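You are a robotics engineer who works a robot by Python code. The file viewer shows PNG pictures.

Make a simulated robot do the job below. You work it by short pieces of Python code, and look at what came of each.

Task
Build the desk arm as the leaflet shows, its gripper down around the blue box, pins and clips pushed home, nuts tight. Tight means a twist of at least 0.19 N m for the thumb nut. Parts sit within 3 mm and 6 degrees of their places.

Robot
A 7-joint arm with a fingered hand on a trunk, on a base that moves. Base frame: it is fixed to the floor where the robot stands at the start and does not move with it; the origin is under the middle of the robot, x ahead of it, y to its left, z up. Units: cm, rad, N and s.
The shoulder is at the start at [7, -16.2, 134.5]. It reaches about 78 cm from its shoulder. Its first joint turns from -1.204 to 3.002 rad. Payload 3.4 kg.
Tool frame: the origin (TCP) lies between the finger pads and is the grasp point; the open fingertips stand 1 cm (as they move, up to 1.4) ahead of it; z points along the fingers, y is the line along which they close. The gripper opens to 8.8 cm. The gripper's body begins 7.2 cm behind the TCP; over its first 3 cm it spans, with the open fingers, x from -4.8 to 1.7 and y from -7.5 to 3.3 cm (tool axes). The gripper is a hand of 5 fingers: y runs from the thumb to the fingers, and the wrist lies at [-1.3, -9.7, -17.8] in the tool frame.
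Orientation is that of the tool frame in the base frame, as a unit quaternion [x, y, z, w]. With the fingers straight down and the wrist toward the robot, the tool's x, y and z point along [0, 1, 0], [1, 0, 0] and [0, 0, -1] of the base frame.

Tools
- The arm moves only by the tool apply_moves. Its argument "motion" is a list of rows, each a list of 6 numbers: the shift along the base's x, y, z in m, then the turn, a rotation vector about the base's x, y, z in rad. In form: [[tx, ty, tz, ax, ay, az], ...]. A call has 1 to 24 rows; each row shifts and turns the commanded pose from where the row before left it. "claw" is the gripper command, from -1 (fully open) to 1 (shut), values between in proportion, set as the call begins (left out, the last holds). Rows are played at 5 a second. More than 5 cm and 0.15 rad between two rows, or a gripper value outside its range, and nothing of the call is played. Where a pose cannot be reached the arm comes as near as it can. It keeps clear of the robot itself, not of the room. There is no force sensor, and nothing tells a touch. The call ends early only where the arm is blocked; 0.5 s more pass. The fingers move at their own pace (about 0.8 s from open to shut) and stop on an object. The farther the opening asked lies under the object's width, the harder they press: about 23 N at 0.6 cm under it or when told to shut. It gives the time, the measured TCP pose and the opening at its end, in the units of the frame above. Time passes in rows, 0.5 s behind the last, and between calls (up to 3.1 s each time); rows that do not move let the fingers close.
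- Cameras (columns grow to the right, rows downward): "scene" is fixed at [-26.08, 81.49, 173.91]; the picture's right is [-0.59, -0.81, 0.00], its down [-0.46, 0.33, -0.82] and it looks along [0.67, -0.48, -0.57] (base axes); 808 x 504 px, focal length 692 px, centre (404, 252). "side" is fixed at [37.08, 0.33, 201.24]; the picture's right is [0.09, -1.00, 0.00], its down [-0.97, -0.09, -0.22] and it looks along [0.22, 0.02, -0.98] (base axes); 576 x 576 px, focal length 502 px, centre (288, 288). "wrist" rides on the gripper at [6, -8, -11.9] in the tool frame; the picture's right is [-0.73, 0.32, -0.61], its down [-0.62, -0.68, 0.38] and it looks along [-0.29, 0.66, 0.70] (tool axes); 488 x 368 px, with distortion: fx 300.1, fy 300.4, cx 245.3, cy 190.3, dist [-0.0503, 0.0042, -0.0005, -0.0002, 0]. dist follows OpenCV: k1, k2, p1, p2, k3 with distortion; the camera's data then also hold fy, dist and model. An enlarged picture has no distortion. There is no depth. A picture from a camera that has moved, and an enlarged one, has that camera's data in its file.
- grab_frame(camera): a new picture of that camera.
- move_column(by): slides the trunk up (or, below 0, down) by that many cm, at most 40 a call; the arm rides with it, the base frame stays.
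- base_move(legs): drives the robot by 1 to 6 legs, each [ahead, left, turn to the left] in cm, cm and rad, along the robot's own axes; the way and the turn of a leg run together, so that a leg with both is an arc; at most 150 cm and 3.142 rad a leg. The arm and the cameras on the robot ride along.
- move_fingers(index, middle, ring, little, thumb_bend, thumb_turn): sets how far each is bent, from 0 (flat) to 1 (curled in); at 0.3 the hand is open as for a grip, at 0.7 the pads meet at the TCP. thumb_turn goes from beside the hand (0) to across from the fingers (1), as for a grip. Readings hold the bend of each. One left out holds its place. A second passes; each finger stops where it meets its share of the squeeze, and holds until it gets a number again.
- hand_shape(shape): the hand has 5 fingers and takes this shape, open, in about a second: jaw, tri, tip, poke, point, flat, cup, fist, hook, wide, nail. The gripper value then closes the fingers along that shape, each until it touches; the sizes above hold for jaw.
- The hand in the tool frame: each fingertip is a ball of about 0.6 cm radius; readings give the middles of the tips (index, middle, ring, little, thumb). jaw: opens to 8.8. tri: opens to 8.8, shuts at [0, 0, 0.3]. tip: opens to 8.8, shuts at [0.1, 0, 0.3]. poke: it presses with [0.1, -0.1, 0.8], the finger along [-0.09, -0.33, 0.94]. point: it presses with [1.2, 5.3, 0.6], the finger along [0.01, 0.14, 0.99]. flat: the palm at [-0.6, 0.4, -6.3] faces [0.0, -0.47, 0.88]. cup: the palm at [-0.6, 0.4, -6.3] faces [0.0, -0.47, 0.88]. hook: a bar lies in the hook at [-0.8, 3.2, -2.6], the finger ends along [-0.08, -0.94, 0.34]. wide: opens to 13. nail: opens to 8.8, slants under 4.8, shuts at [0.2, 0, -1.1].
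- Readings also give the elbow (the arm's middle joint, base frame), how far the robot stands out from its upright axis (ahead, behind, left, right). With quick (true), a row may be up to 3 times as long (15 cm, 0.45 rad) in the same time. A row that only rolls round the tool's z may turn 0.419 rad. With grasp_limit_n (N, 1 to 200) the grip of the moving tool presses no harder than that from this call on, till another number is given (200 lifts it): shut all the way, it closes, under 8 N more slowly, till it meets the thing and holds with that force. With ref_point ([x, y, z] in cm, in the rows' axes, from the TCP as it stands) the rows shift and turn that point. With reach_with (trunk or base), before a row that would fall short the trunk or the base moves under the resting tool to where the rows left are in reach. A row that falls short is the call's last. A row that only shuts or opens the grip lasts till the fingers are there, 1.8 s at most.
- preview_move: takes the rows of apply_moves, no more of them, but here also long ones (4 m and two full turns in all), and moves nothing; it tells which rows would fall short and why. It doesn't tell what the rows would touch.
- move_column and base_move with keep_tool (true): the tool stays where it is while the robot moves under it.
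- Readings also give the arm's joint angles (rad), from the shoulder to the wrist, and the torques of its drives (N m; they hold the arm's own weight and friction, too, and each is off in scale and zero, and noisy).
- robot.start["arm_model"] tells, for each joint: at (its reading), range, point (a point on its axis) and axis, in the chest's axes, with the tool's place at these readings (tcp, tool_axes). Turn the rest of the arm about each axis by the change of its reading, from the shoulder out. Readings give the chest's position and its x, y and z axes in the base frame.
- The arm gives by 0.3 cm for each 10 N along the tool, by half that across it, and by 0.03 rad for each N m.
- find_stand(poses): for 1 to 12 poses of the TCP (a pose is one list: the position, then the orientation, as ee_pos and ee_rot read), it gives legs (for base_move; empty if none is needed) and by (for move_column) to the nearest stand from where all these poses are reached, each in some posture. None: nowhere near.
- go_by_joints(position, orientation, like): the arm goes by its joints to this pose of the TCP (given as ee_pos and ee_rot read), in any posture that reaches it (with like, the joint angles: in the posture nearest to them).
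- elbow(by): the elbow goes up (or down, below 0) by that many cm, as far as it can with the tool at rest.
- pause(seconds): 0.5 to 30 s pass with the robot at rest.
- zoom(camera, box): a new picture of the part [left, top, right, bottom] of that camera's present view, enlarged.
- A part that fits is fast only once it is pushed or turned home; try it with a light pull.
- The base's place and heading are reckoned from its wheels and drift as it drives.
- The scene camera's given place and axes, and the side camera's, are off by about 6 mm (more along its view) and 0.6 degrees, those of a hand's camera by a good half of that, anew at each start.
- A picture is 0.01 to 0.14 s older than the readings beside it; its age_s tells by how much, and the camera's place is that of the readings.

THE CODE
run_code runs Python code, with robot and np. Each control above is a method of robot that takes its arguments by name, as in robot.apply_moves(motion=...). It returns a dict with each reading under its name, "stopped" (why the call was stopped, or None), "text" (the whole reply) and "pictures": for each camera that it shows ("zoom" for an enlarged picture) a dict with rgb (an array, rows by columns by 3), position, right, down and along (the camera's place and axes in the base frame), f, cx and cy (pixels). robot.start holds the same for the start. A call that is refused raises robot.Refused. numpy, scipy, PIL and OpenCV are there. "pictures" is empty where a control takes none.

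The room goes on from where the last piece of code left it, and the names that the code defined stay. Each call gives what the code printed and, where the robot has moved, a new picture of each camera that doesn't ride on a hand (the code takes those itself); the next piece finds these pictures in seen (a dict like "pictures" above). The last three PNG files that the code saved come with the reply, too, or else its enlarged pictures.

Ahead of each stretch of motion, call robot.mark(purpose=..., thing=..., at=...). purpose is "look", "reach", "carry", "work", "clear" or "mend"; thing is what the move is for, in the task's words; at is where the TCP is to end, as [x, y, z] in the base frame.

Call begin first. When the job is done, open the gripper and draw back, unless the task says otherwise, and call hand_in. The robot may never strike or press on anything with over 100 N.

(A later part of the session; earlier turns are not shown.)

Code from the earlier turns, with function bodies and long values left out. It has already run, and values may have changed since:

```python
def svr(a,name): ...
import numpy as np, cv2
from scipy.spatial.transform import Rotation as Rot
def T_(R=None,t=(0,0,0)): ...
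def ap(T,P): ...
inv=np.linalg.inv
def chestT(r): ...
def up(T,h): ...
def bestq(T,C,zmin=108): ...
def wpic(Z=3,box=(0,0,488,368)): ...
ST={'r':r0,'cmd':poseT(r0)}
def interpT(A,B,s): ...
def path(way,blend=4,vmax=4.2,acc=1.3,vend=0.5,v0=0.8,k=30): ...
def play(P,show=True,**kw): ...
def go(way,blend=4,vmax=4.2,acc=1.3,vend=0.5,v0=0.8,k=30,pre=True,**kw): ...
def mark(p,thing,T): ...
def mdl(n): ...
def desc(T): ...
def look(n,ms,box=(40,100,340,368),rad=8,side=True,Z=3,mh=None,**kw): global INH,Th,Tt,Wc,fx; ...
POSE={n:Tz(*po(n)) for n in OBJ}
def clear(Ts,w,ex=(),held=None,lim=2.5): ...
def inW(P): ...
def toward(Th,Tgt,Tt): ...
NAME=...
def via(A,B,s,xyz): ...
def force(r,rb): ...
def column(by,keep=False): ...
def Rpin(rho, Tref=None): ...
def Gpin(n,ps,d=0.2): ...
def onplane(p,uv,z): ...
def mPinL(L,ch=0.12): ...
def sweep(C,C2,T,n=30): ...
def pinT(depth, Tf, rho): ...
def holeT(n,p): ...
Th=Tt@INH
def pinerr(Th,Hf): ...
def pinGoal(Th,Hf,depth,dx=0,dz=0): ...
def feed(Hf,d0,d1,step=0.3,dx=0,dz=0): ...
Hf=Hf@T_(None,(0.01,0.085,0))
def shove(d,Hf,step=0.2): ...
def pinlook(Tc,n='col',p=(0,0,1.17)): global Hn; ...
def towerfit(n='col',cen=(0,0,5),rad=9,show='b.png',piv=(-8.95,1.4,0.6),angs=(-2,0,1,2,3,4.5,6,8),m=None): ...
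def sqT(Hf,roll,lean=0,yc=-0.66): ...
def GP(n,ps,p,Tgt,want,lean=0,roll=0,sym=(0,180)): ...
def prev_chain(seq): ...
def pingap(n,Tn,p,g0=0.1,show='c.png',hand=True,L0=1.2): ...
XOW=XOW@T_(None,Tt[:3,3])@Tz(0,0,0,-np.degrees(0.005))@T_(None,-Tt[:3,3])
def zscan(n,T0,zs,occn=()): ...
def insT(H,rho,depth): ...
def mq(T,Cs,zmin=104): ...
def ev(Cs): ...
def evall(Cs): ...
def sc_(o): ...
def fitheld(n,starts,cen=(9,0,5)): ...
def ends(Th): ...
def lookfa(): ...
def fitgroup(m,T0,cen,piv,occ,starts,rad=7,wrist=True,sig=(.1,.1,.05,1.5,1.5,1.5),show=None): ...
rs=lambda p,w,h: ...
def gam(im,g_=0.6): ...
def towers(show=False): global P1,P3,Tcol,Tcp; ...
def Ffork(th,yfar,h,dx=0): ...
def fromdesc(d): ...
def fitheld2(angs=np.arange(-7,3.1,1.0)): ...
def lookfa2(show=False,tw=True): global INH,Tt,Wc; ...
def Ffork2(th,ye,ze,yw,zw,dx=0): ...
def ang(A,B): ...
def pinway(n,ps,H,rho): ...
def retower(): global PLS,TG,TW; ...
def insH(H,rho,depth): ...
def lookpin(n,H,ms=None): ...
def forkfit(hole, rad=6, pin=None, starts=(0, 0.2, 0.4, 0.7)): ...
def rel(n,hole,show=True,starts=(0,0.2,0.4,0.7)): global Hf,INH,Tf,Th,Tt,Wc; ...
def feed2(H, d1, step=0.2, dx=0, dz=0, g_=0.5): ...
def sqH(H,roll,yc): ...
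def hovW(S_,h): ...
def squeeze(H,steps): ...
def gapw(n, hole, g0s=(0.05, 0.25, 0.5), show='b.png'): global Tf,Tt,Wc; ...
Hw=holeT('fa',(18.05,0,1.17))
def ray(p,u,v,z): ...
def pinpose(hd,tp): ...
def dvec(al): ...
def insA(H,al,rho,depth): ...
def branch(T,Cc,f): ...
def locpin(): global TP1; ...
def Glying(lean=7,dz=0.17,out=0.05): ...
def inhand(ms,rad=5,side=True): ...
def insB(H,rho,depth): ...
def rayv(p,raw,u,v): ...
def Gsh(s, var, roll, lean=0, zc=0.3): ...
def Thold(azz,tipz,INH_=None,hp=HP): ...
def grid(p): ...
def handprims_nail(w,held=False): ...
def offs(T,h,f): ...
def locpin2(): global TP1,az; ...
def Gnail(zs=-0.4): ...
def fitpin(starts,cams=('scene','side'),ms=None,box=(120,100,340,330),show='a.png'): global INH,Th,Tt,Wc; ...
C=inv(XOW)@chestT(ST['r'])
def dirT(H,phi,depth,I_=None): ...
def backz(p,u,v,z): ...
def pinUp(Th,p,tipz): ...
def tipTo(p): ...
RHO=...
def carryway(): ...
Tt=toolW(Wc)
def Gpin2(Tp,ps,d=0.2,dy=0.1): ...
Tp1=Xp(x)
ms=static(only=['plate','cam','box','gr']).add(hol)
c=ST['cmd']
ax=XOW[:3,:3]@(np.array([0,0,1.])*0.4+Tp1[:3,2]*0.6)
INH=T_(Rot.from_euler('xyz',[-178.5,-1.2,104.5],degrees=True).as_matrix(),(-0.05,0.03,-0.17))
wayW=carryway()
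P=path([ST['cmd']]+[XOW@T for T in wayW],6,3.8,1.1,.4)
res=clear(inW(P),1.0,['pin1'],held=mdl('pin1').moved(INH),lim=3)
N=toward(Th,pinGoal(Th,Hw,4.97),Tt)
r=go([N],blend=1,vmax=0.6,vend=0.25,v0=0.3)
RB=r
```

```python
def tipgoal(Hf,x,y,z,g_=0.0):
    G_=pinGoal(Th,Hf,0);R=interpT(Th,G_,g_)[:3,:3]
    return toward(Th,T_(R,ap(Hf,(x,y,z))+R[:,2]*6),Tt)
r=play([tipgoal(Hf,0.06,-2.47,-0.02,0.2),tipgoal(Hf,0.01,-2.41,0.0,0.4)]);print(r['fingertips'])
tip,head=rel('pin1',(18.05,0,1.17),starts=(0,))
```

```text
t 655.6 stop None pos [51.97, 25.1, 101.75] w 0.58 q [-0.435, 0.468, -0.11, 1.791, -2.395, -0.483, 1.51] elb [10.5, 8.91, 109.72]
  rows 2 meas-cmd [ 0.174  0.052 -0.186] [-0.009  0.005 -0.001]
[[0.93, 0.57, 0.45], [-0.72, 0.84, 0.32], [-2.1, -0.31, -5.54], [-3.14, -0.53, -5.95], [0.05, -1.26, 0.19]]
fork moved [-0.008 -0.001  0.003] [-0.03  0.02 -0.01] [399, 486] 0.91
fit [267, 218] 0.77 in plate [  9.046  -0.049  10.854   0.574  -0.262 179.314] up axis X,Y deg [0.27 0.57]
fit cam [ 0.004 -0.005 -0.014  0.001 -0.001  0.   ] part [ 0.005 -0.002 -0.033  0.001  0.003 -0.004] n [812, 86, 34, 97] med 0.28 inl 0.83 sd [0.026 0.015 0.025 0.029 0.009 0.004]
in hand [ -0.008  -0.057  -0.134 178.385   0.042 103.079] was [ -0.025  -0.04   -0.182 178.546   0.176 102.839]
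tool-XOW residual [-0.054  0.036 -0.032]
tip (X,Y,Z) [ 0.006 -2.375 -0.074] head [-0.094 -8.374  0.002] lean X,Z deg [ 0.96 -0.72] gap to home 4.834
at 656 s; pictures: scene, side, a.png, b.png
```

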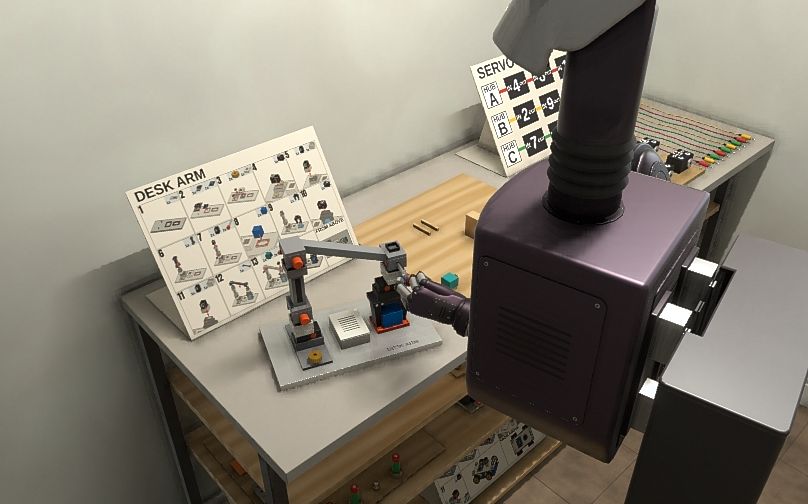

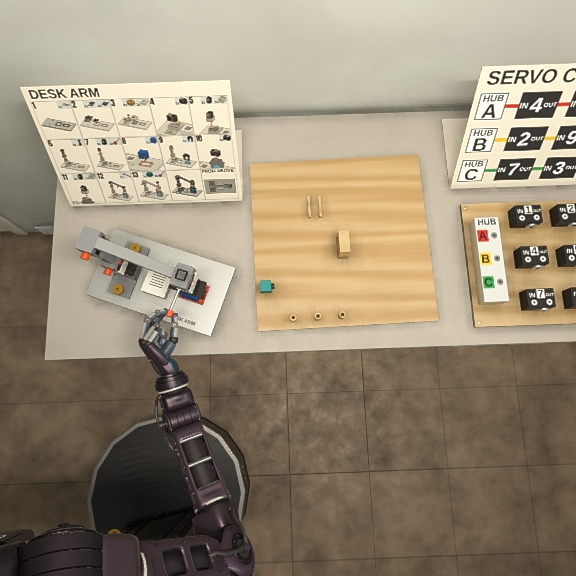

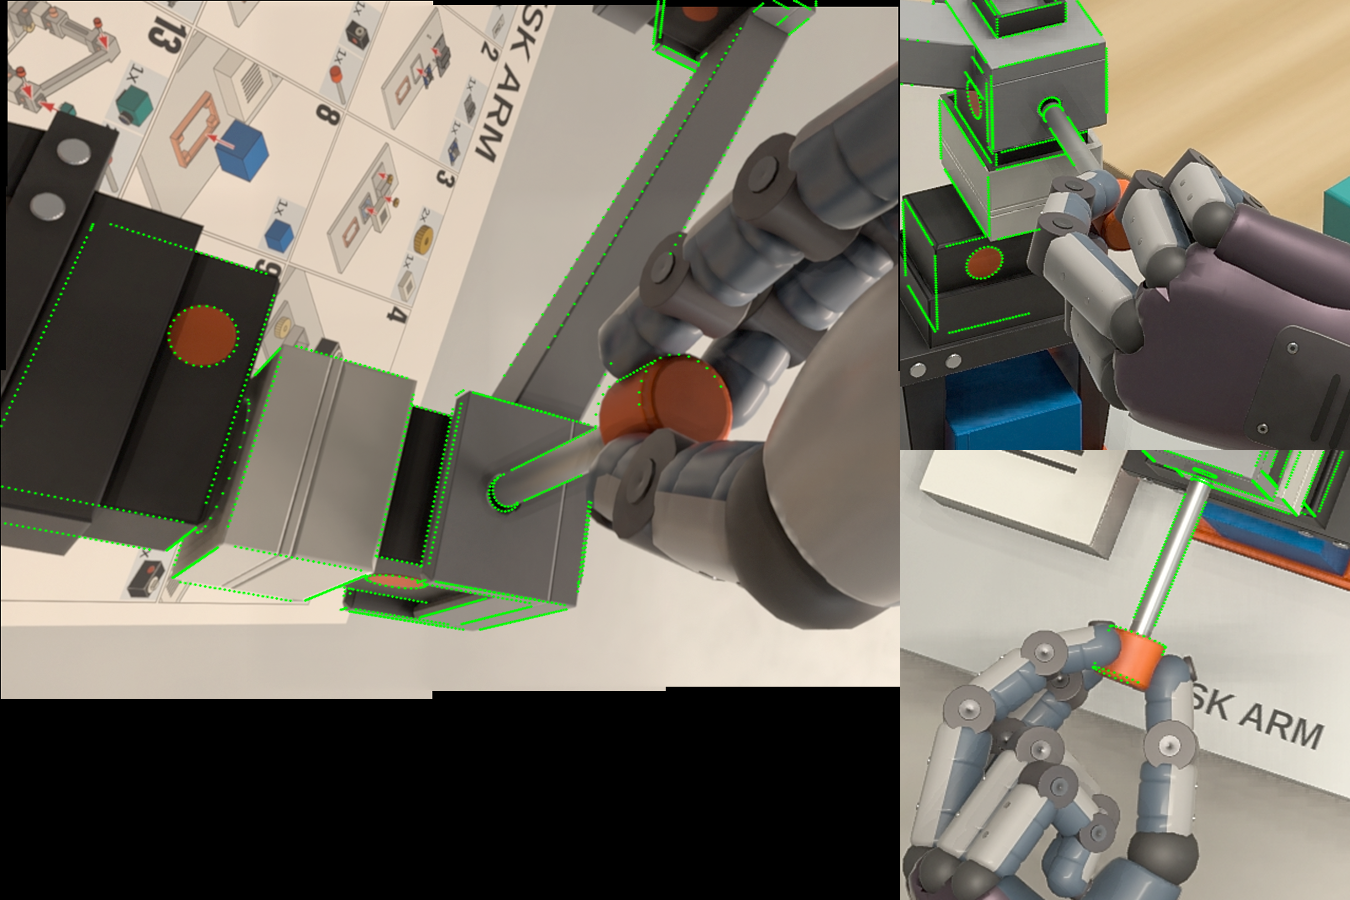

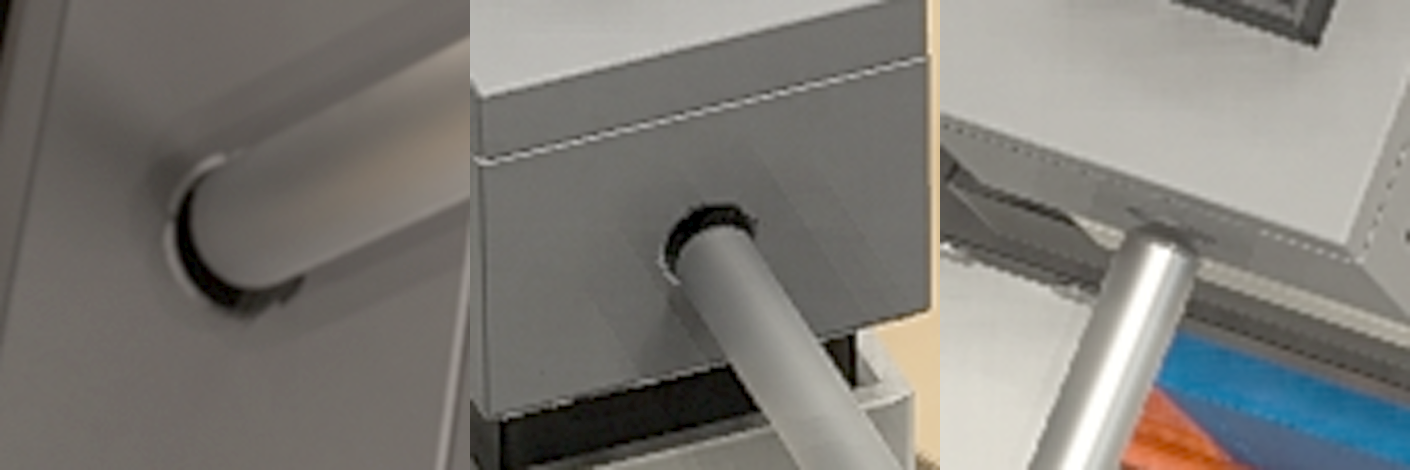

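```python
r=play([tipgoal(Hf,0.0,y,0.0,g_) for y,g_ in ((-2.33,.2),(-2.2,.4),(-2.02,.5),(-1.85,.5))]);print(r['fingertips']);force(r,RB)
tip,head=rel('pin1',(18.05,0,1.17),starts=(0,0.2,0.4))
```

```text
t 656.7 stop None pos [52.3, 24.9, 101.83] w 0.58 q [-0.422, 0.489, -0.117, 1.778, -2.389, -0.489, 1.525] elb [11.39, 8.42, 109.88]
  rows 4 meas-cmd [ 0.007  0.024 -0.143] [-0.006  0.011  0.001]
[[0.93, 0.57, 0.45], [-0.72, 0.84, 0.32], [-2.1, -0.31, -5.54], [-3.14, -0.53, -5.95], [0.05, -1.26, 0.19]]
force on things (N) [ 1.1  0.8 -0.1] moment [-0.03 -0.09 -0.1 ]
fork moved [-0.009  0.     0.001] [ 0.01  0.04 -0.04] [395, 479] 0.91
fit [259, 218] 0.76 in plate [  9.046  -0.048  10.854   0.591  -0.242 179.302] up axis X,Y deg [0.25 0.59]
fit cam [ 0.023  0.    -0.002  0.001 -0.001  0.   ] part [ 0.003  0.011  0.004  0.001  0.006 -0.007] n [795, 68, 28, 88] med 0.29 inl 0.85 sd [0.026 0.015 0.024 0.029 0.009 0.004]
in hand [ -0.014  -0.052  -0.2   178.367   0.183 102.438] was [ -0.008  -0.057  -0.134 178.385   0.042 103.079]
tool-XOW residual [ 0.097  0.021 -0.06 ]
tip (X,Y,Z) [ 0.013 -1.865 -0.016] head [-0.016 -7.864  0.039] lean X,Z deg [ 0.28 -0.53] gap to home 4.324
at 657 s; pictures: scene, side, a.png, b.png
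```

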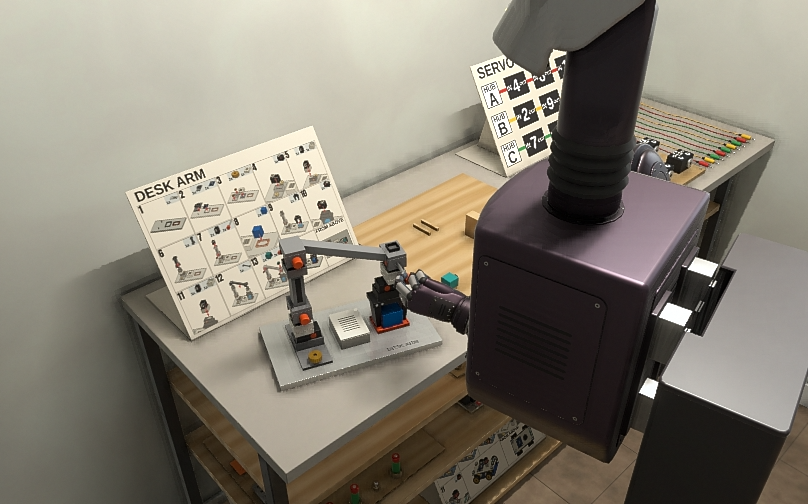

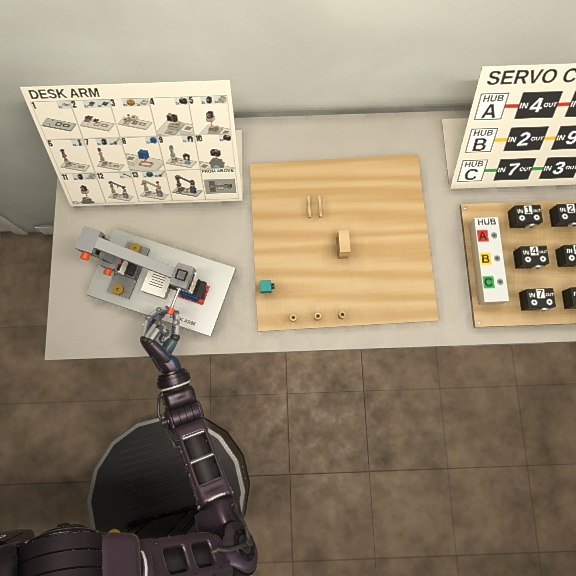

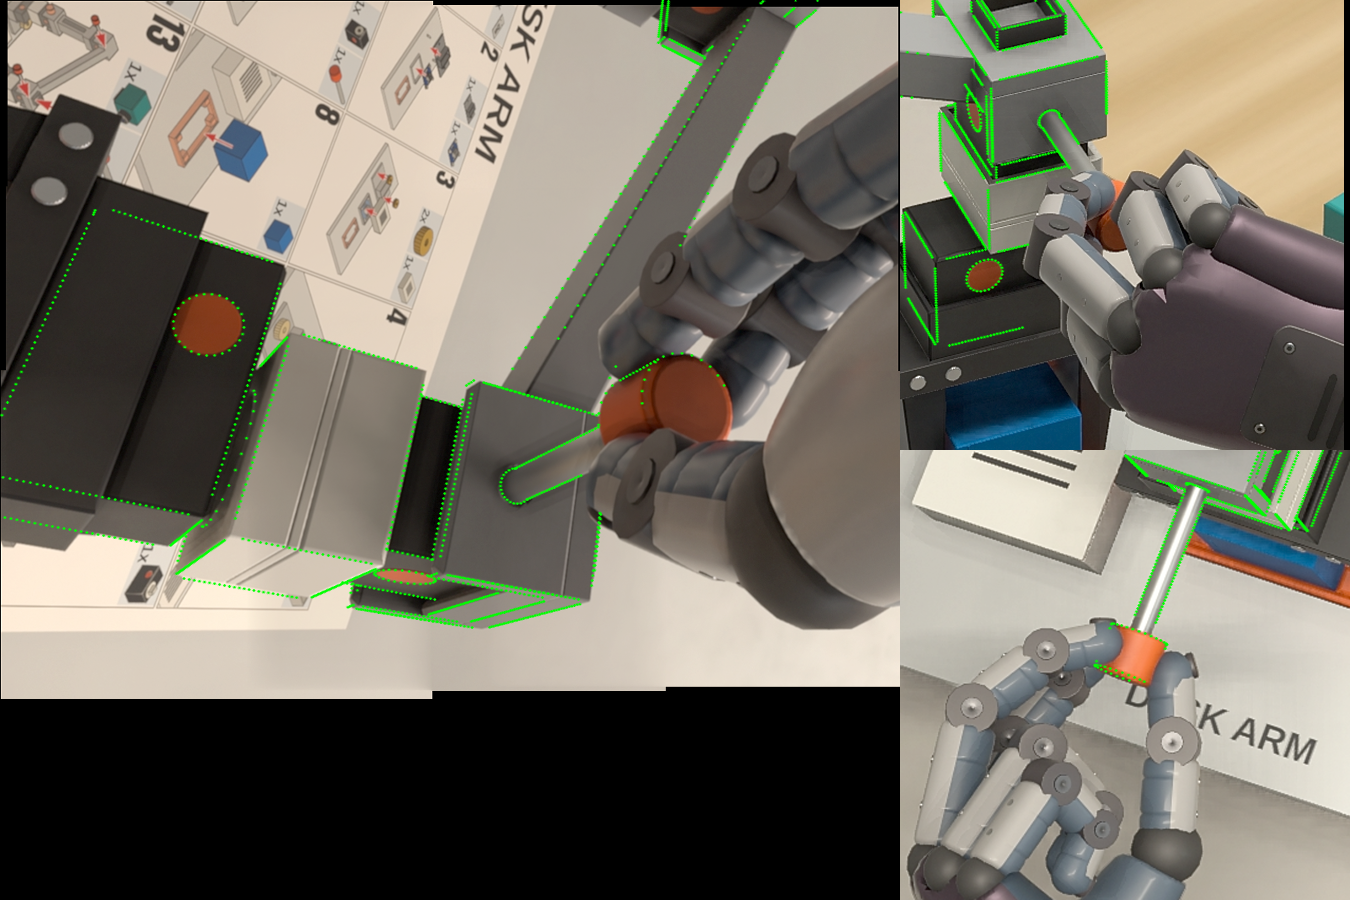

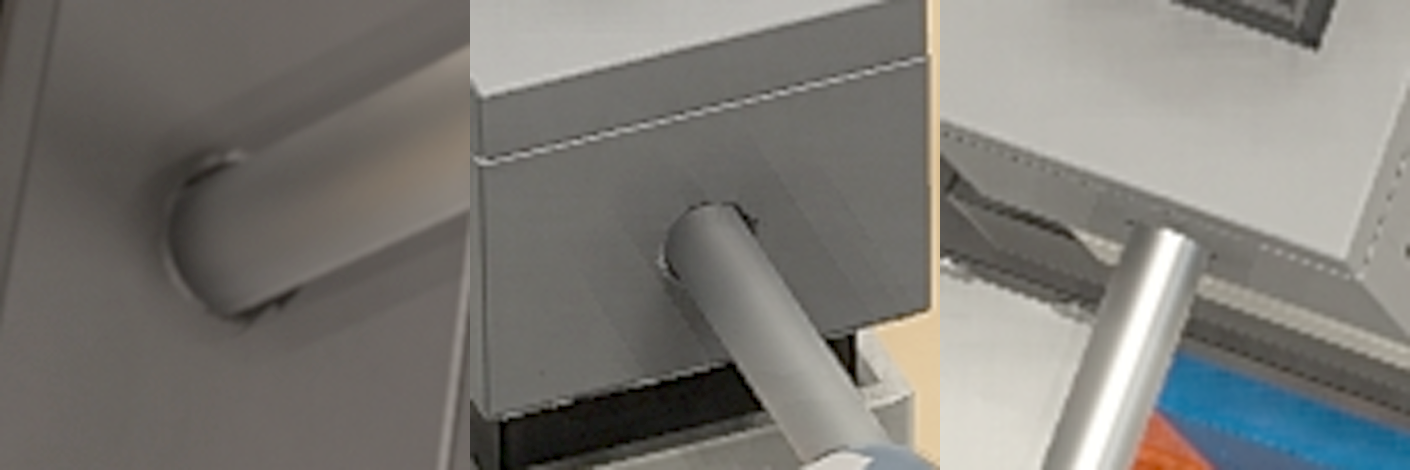

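```python
r=feed2(Hf,3.35,0.22);print(r['fingertips']);force(r,RB)
tip,head=rel('pin1',(18.05,0,1.17),starts=(0,0.2,0.4,0.7))
```

```text
t 658.3 stop None pos [53.34, 24.62, 101.75] w 0.53 q [-0.393, 0.503, -0.126, 1.749, -2.388, -0.497, 1.536] elb [12.17, 8.47, 109.96]
  rows 5 meas-cmd [ 0.108  0.004 -0.187] [-0.009  0.008 -0.003]
[[0.93, 0.57, 0.45], [-0.72, 0.84, 0.32], [-2.1, -0.31, -5.54], [-3.14, -0.53, -5.95], [0.05, -1.26, 0.19]]
force on things (N) [ 3.5  1.  -0.2] moment [-0.   -0.05 -0.02]
fork moved [-0.011  0.006  0.001] [ 0.04  0.06 -0.03] [381, 476] 0.92
fit [252, 221] 0.77 in plate [  9.048  -0.043  10.852   0.483  -0.236 179.303] up axis X,Y deg [0.24 0.48]
fit cam [ 0.022  0.005 -0.002  0.001 -0.002 -0.   ] part [-0.036  0.047 -0.05  -0.003 -0.014 -0.012] n [754, 54, 14, 73] med 0.29 inl 0.86 sd [0.026 0.018 0.024 0.029 0.01  0.006]
in hand [  0.037  -0.054  -0.262 177.784   0.23  102.349] was [ -0.014  -0.052  -0.2   178.367   0.183 102.438]
tool-XOW residual [-0.006 -0.031 -0.097]
tip (X,Y,Z) [ 0.024 -0.984 -0.014] head [-0.038 -6.983 -0.068] lean X,Z deg [0.59 0.52] gap to home 3.443
at 658 s; pictures: scene, side, a.png, b.png
```

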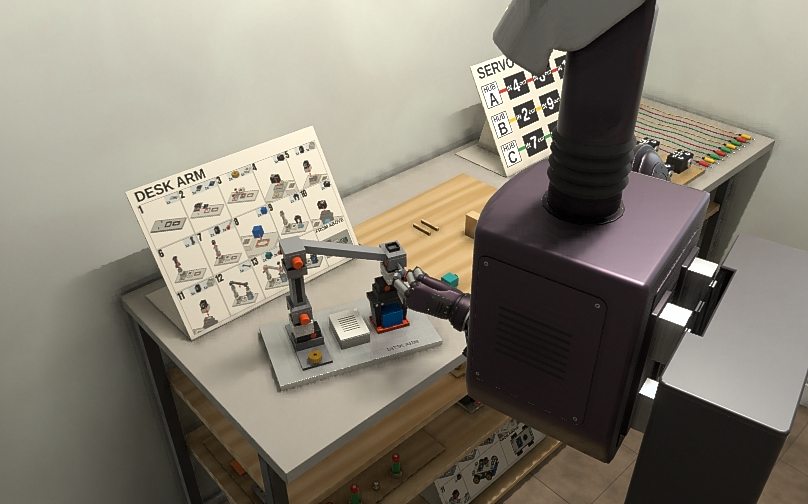

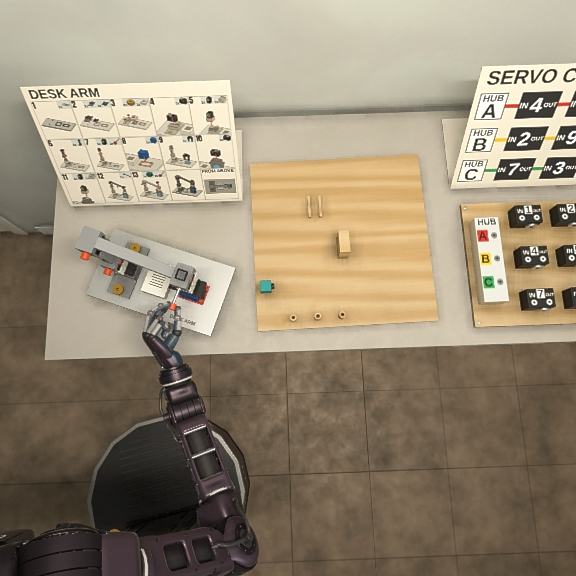

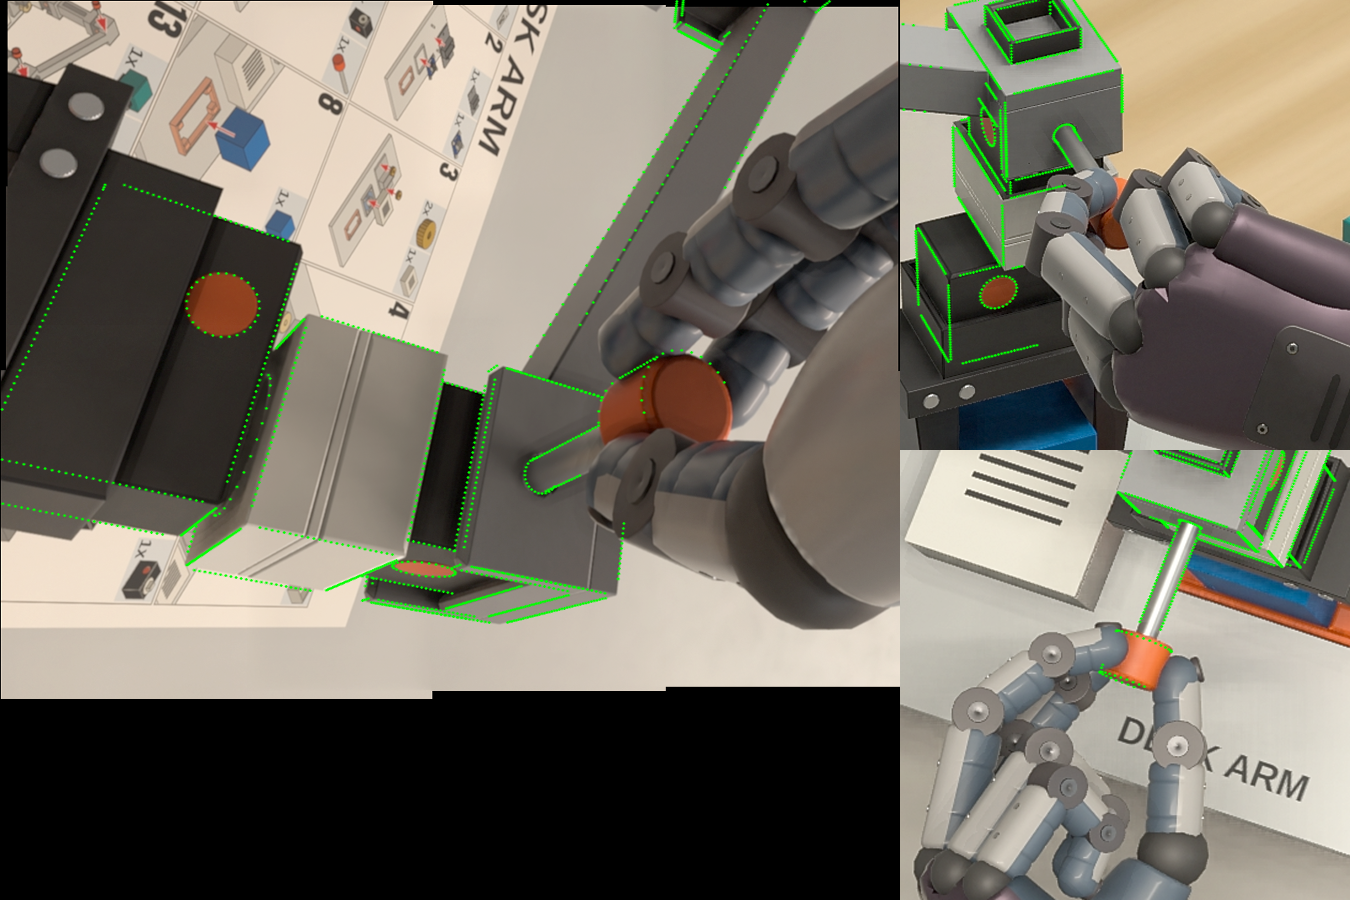

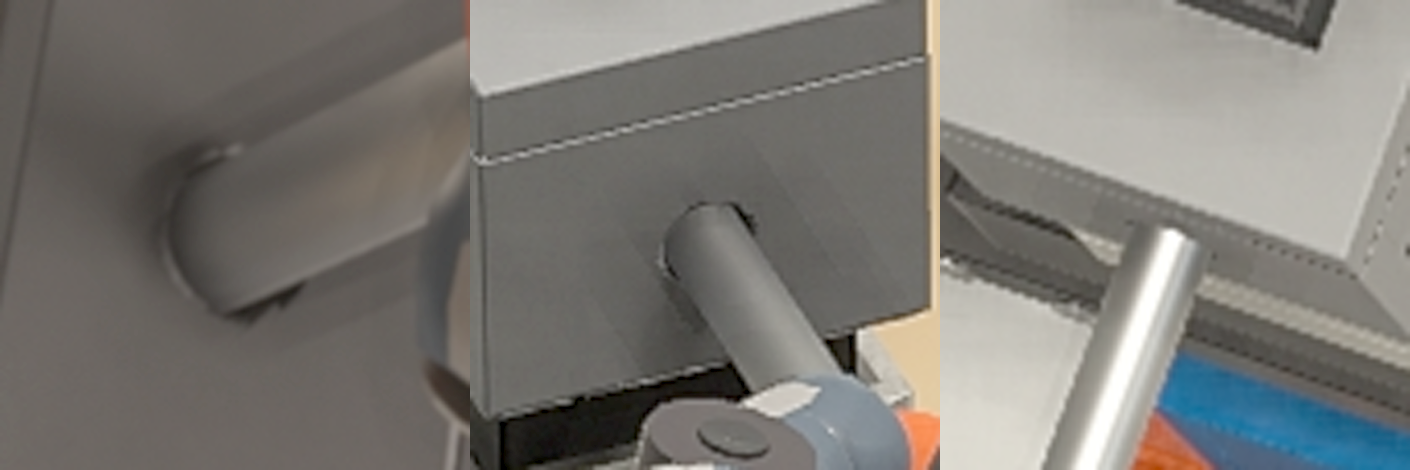

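```python
r=feed2(Hf,2.1,0.27);print(r['fingertips']);force(r,RB)
tip,head=rel('pin1',(18.05,0,1.17),starts=(0,0.2,0.4,0.7))
```

```text
t 659.6 stop None pos [54.51, 24.24, 101.73] w 0.53 q [-0.361, 0.534, -0.134, 1.721, -2.377, -0.497, 1.56] elb [13.26, 8.13, 110.42]
  rows 5 meas-cmd [-0.013 -0.004 -0.277] [-0.008  0.005  0.002]
[[0.93, 0.57, 0.45], [-0.72, 0.84, 0.32], [-2.1, -0.31, -5.54], [-3.14, -0.53, -5.95], [0.05, -1.26, 0.19]]
force on things (N) [ 5.4  1.  -0.2] moment [-0.02 -0.04  0.  ]
fork moved [-0.008  0.03   0.003] [-0.05  0.08  0.  ] [352, 480] 0.93
fit [242, 227] 0.78 in plate [  9.05   -0.033  10.851   0.55   -0.354 179.445] up axis X,Y deg [0.36 0.55]
fit cam [ 0.026  0.005  0.001  0.002 -0.    -0.   ] part [ 0.001  0.004  0.     0.002  0.011 -0.006] n [716, 37, 1, 54] med 0.28 inl 0.90 sd [0.025 0.02  0.026 0.029 0.013 0.008]
in hand [ -0.007  -0.082  -0.226 179.444   0.493 103.07 ] was [  0.037  -0.054  -0.262 177.784   0.23  102.349]
tool-XOW residual [ 0.052  0.036 -0.006]
tip (X,Y,Z) [-0.018  0.325  0.005] head [ 0.089 -5.674  0.071] lean X,Z deg [-1.02 -0.64] gap to home 2.134
at 660 s; pictures: scene, side, a.png, b.png
```

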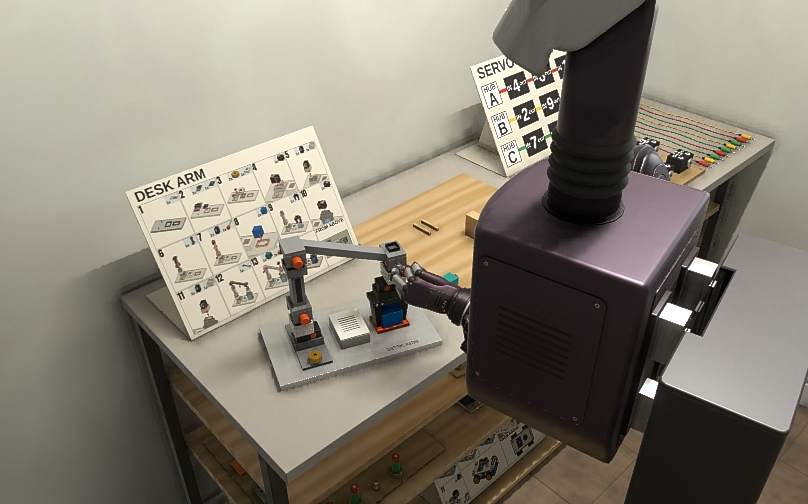

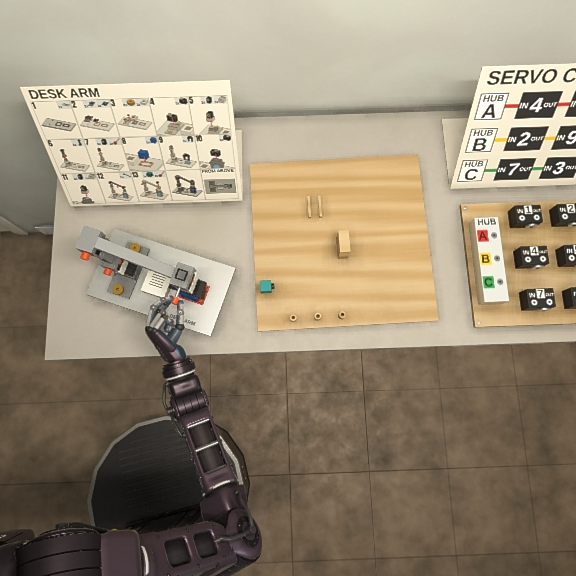

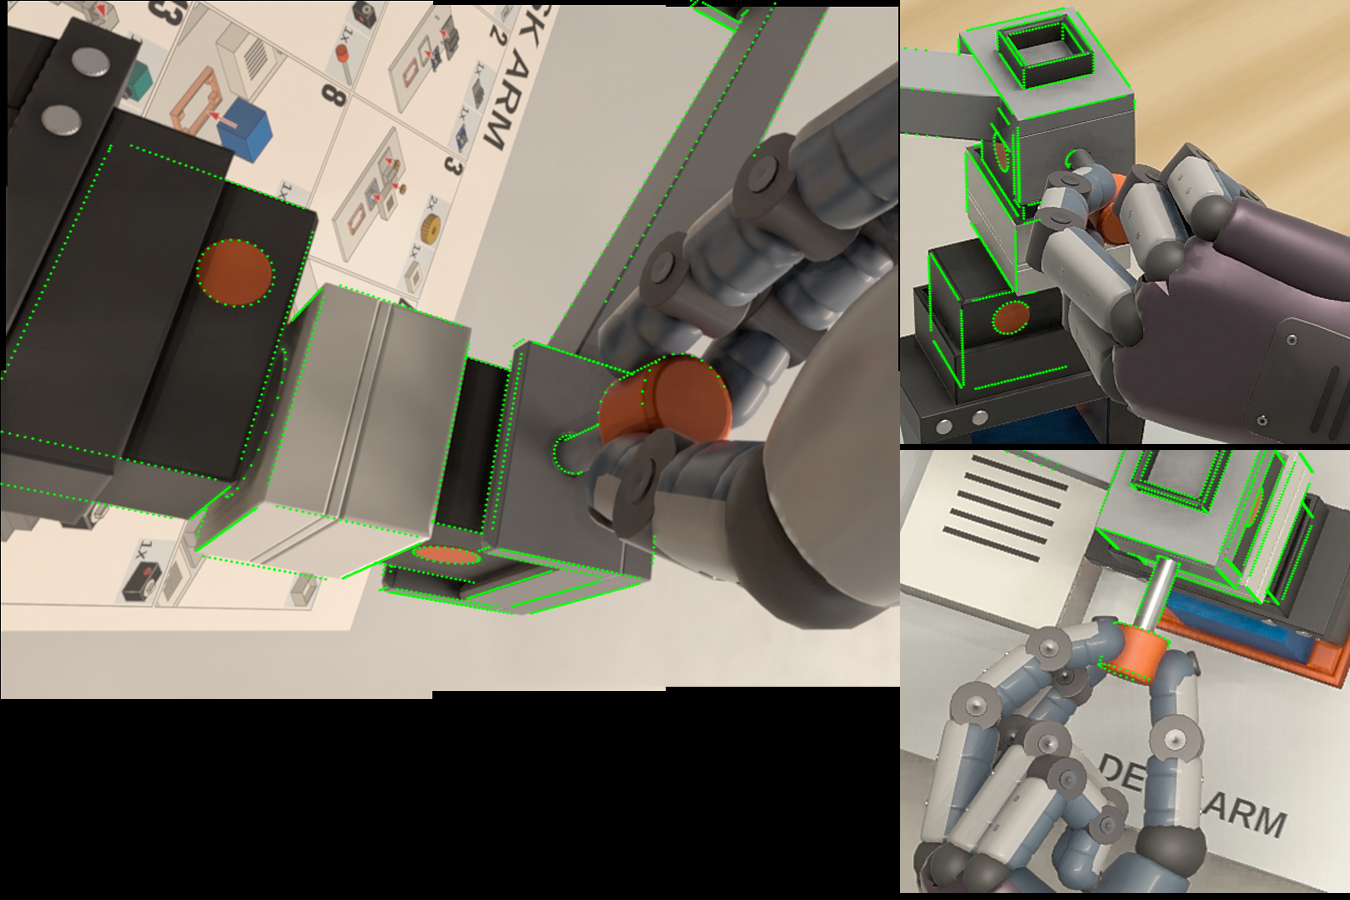

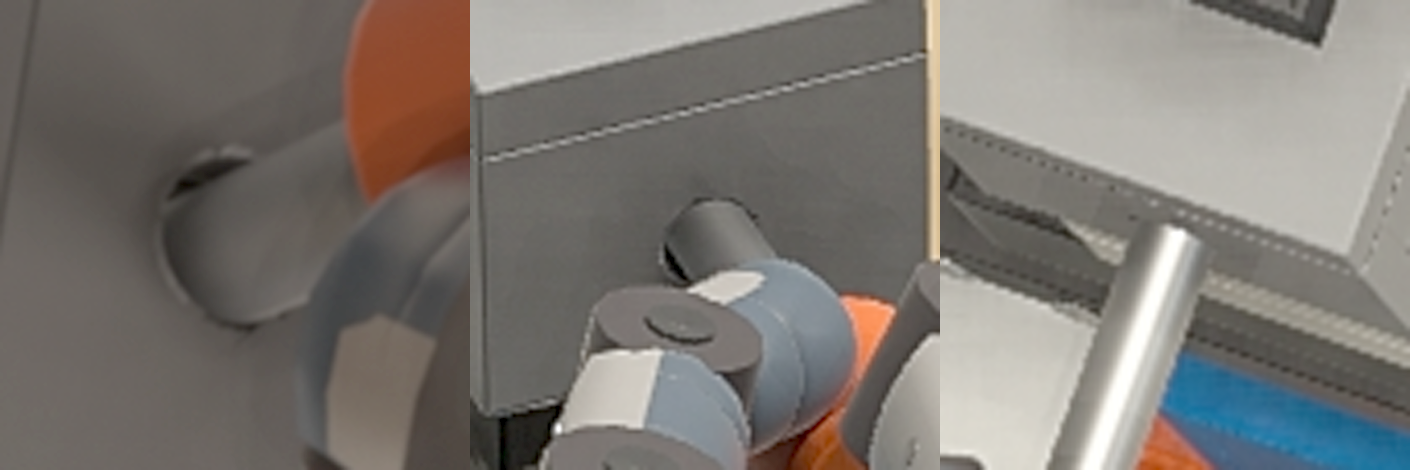

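```python
r=feed2(Hf,1.0,0.24,dx=0.02,dz=0.02);print(r['fingertips']);force(r,RB)
tip,head=rel('pin1',(18.05,0,1.17),starts=(0,0.2,0.4,0.7))
```

```text
t 660.9 stop None pos [55.75, 23.94, 101.75] w 0.53 q [-0.323, 0.541, -0.141, 1.684, -2.367, -0.496, 1.569] elb [14.47, 8.25, 110.17]
  rows 5 meas-cmd [ 0.111 -0.086 -0.208] [-0.006  0.009  0.004]
[[0.93, 0.57, 0.45], [-0.72, 0.84, 0.32], [-2.1, -0.31, -5.54], [-3.14, -0.53, -5.95], [0.11, -1.28, 0.22]]
force on things (N) [ 6.3  0.9 -0.6] moment [-0.05 -0.06  0.01]
fork moved [-0.001  0.025  0.002] [-0.    0.05  0.02] [315, 470] 0.94
fit [228, 227] 0.75 in plate [  9.05   -0.044  10.849   0.636  -0.557 179.455] up axis X,Y deg [0.56 0.63]
fit cam [ 0.032  0.017 -0.001  0.002 -0.002 -0.003] part [ 0.013  0.009  0.001  0.002  0.008 -0.003] n [638, 27, 0, 29] med 0.32 inl 0.89 sd [0.03  0.021 0.026 0.03  0.022 0.015]
in hand [  0.005  -0.093  -0.233 178.805   1.299 103.387] was [ -0.007  -0.082  -0.226 179.444   0.493 103.07 ]
tool-XOW residual [ 0.145  0.001 -0.098]
tip (X,Y,Z) [-0.023  1.656  0.008] head [ 0.07  -4.344  0.003] lean X,Z deg [-0.89  0.04] gap to home 0.804
at 661 s; pictures: scene, side, a.png, b.png
```

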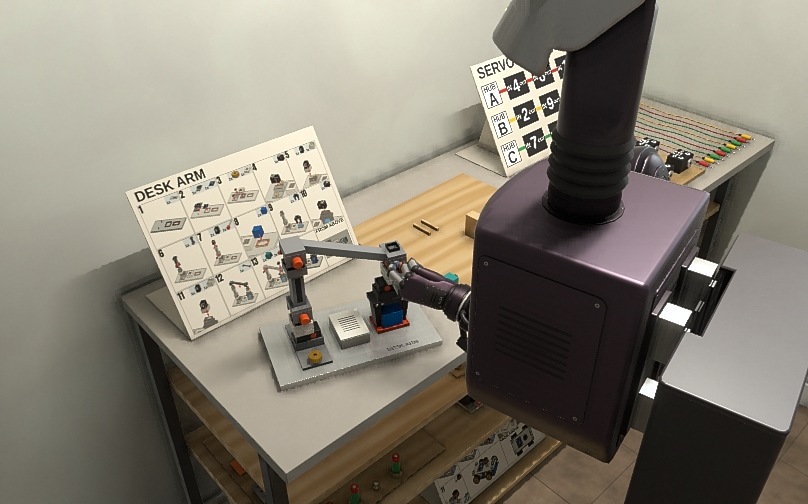

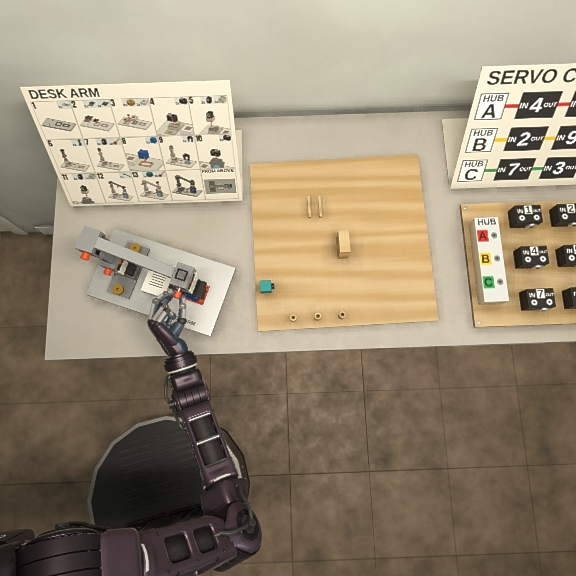

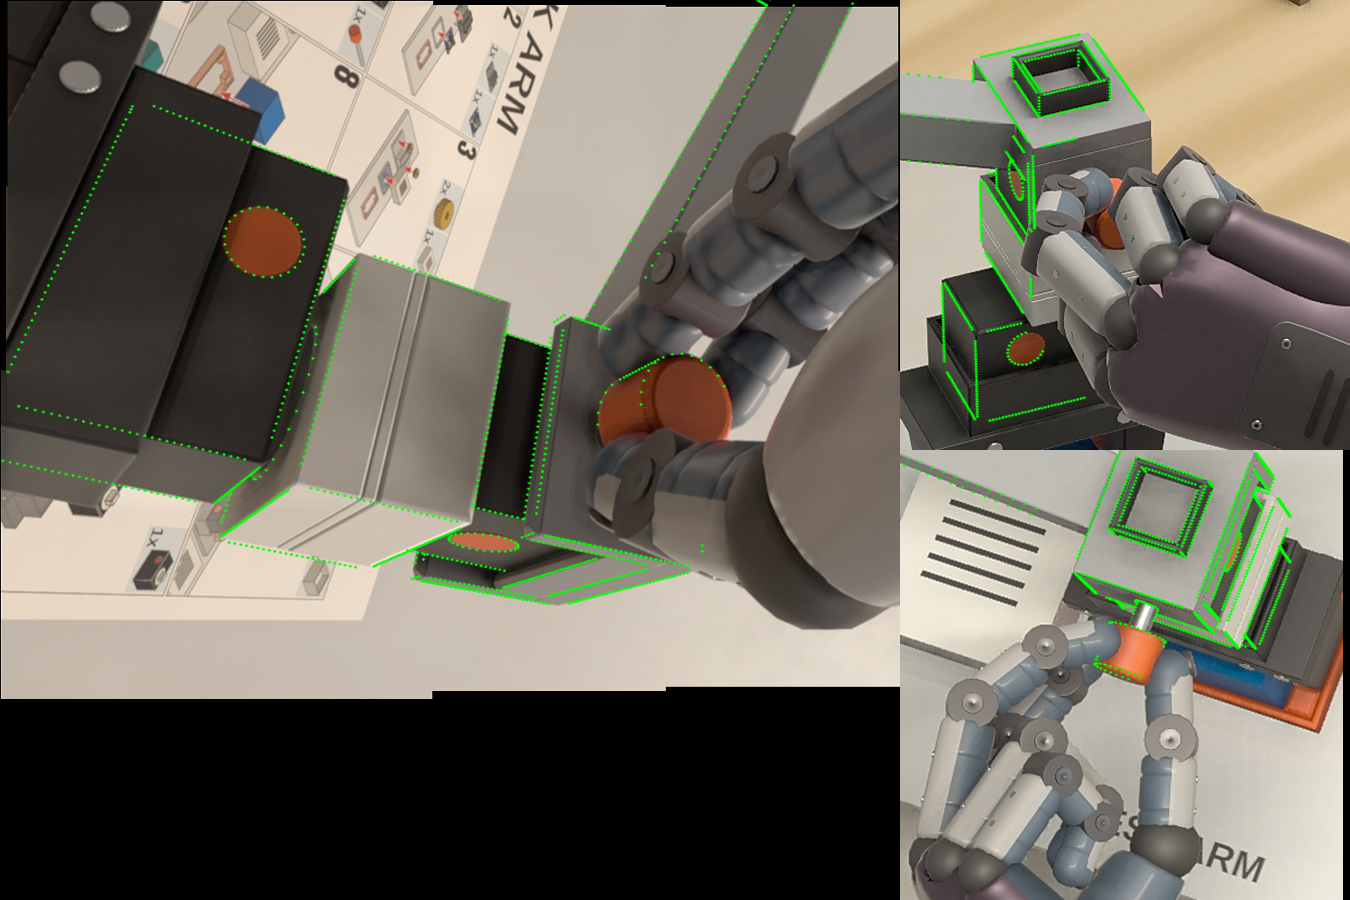

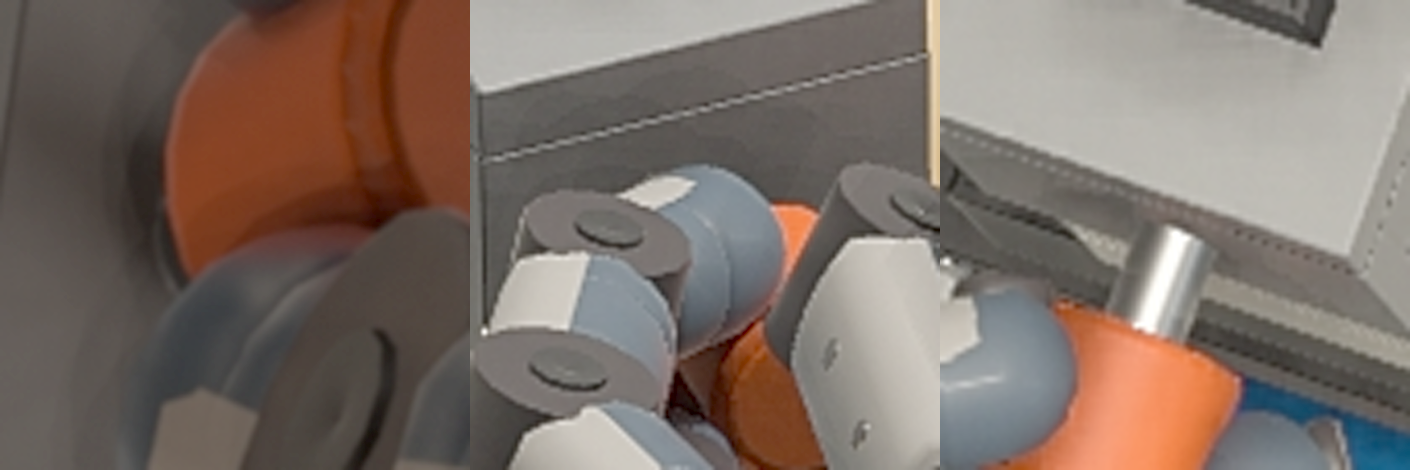

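```python
gap=0.80;yc=(2.34-3.54-gap)/2;cW=inv(XOW)@ST['cmd'];C=inv(XOW)@chestT(ST['r'])
POSE['pin1']=Th.copy()
B0=Tt@T_(None,(0,0,-2.6))
for roll in (0,10,20,30,40,55):
    S_=sqH(Hw,roll,yc);Hv=hovW(S_,3.6)
    print(roll,desc(S_).round(1),round(mq(S_,C),2),bestq(S_,C)[1].round(1))
    clear([S_,hovW(S_,1.8),Hv],8.4,[])
    mid=via(B0,Hv,0.5,B0[:3,3]*0.6+Hv[:3,3]*0.4+[-0.5,0,2.8])
    print('  direct',prev_chain([(C,T) for T in (B0,mid,Hv,S_)]))
```

```text
0 [ 58.3  23.9 102.2 179.9   0.1  76.4] 0.34 [ 1.5  1.1 -2.1  1.9  0.6 -1.1  1.8]
clearance {'cp1': (2.03, 0), 'ps3': (1.33, 0), 'fa': (0.76, 0), 'pin1': (0.88, 0)} of 3
  direct would fall short: row 3, 4 (row 3: the arm would meet the robot's body; short by 1.0 cm and 0.244 rad; another posture of the arm reaches the last pose; with reach_with the robot looks for a place from which the rows are in reach)
10 [ 58.3  23.9 102.2 179.9  -9.9  76.4] 0.49 [ 1.3  1.2 -1.9  1.9  0.5 -0.9  1.8]
clearance {'cp1': (1.95, 0), 'ps3': (1.32, 0), 'fa': (0.84, 0), 'pin1': (0.88, 0)} of 3
  direct every row is in reach
20 [ 58.3  23.8 102.2 179.9 -19.9  76.5] 0.61 [ 0.7  1.3 -1.2  1.9  0.5 -0.8  1.8]
clearance {'cp1': (1.87, 0), 'ps3': (1.33, 0), 'fa': (0.84, 0), 'pin1': (0.87, 0)} of 3
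  direct every row is in reach
30 [ 58.3  23.8 102.1 179.9 -29.9  76.5] 0.65 [ 0.5  1.3 -1.   1.9  0.4 -0.6  1.8]
clearance {'cp1': (1.79, 0), 'ps3': (1.32, 0), 'fa': (0.84, 0), 'pin1': (0.87, 0)} of 3
  direct every row is in reach
40 [ 58.3  23.8 102.1 179.9 -39.9  76.5] 0.7 [ 0.2  1.3 -0.8  1.8  0.3 -0.4  2. ]
clearance {'cp1': (1.73, 0), 'ps3': (1.32, 0), 'fa': (0.84, 1), 'pin1': (0.87, 0)} of 3
  direct every row is in reach
55 [ 58.3  23.7 102.  179.8 -54.9  76.6] 0.83 [-0.1  1.1 -0.4  1.7  0.8 -0.1  1.4]
clearance {'cp1': (1.65, 0), 'ps3': (1.33, 0), 'fa': (0.84, 1), 'pin1': (0.87, 0)} of 3
  direct every row is in reach
at 661 s; pictures: scene, side
```

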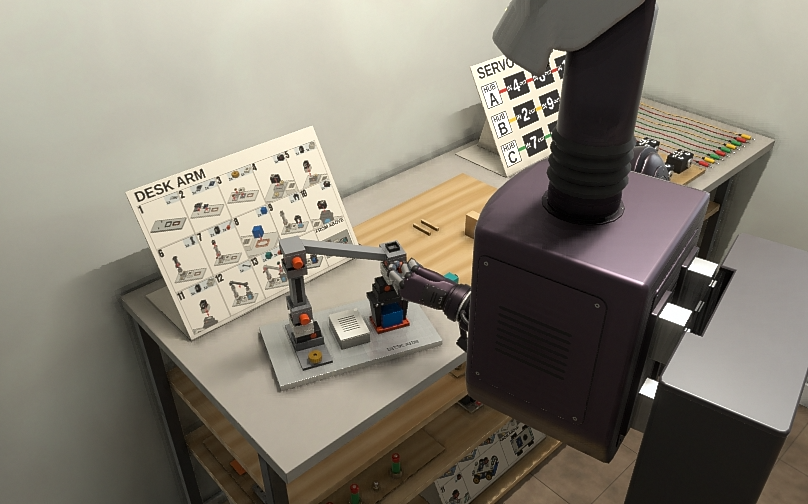

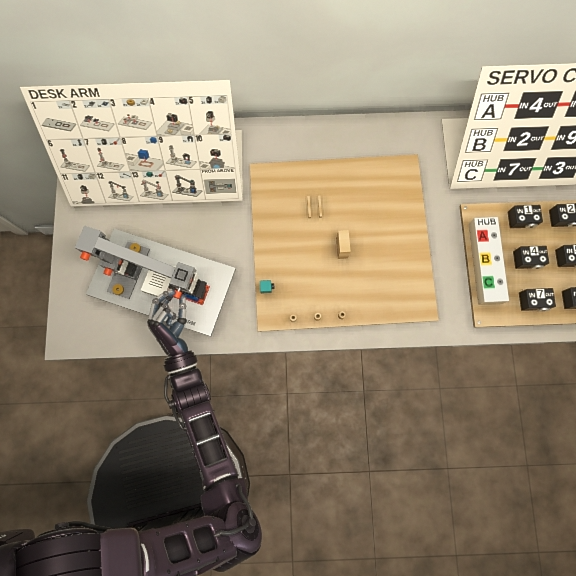

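```python
S_=sqH(Hw,25,yc);Hv=hovW(S_,3.6)
Gc,Pc=GP('cam',8.9,(0,0,1.5),POSE['fa']@T_(None,(18.05,0,2.95)),-13.4,0,10,sym=(0,))[:2]
print(desc(Gc).round(1),desc(Pc).round(1))
best=None
for s,dx,dz in ((0.5,-0.5,2.8),(0.5,0,3.5),(0.4,0,3),(0.6,0,3.2),(0.7,0,3.2),(0.5,0.5,4)):
    mid=via(B0,Hv,s,B0[:3,3]*0.6+Hv[:3,3]*0.4+[dx,0,dz])
    P=path([ST['cmd']]+[XOW@T for T in (B0,mid,Hv)],3,4.2,1.3,.5)
    print(s,dx,dz,prev_chain([(C,T) for T in (B0,mid,Hv,S_,hovW(S_,4.2),up(Gc,14),up(Gc,4),Gc)]));clear(inW(P)[2:],8.4,[])
```

```text
[ 62.    7.8  88.  180.  -10.   98.9] [ 59.3  23.7 105.2 179.9  -9.9  76.5]
0.5 -0.5 2.8 every row is in reach
clearance {'fa': (1.27, 16), 'pin1': (2.36, 15), 'ps3': (2.33, 16)} of 17
0.5 0 3.5 every row is in reach
clearance {'fa': (1.27, 16), 'pin1': (2.36, 15), 'ps3': (2.33, 16)} of 17
0.4 0 3 every row is in reach
clearance {'fa': (1.27, 16), 'pin1': (2.3, 13), 'ps3': (2.33, 16)} of 17
0.6 0 3.2 every row is in reach
clearance {'fa': (1.27, 16), 'ps3': (2.33, 16), 'pin1': (2.36, 16)} of 17
0.7 0 3.2 every row is in reach
clearance {'fa': (1.26, 15), 'ps3': (2.33, 15), 'pin1': (2.36, 16)} of 17
0.5 0.5 4 every row is in reach
clearance {'fa': (1.27, 16), 'pin1': (2.36, 16), 'ps3': (2.33, 16)} of 17
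at 661 s; pictures: scene, side
```

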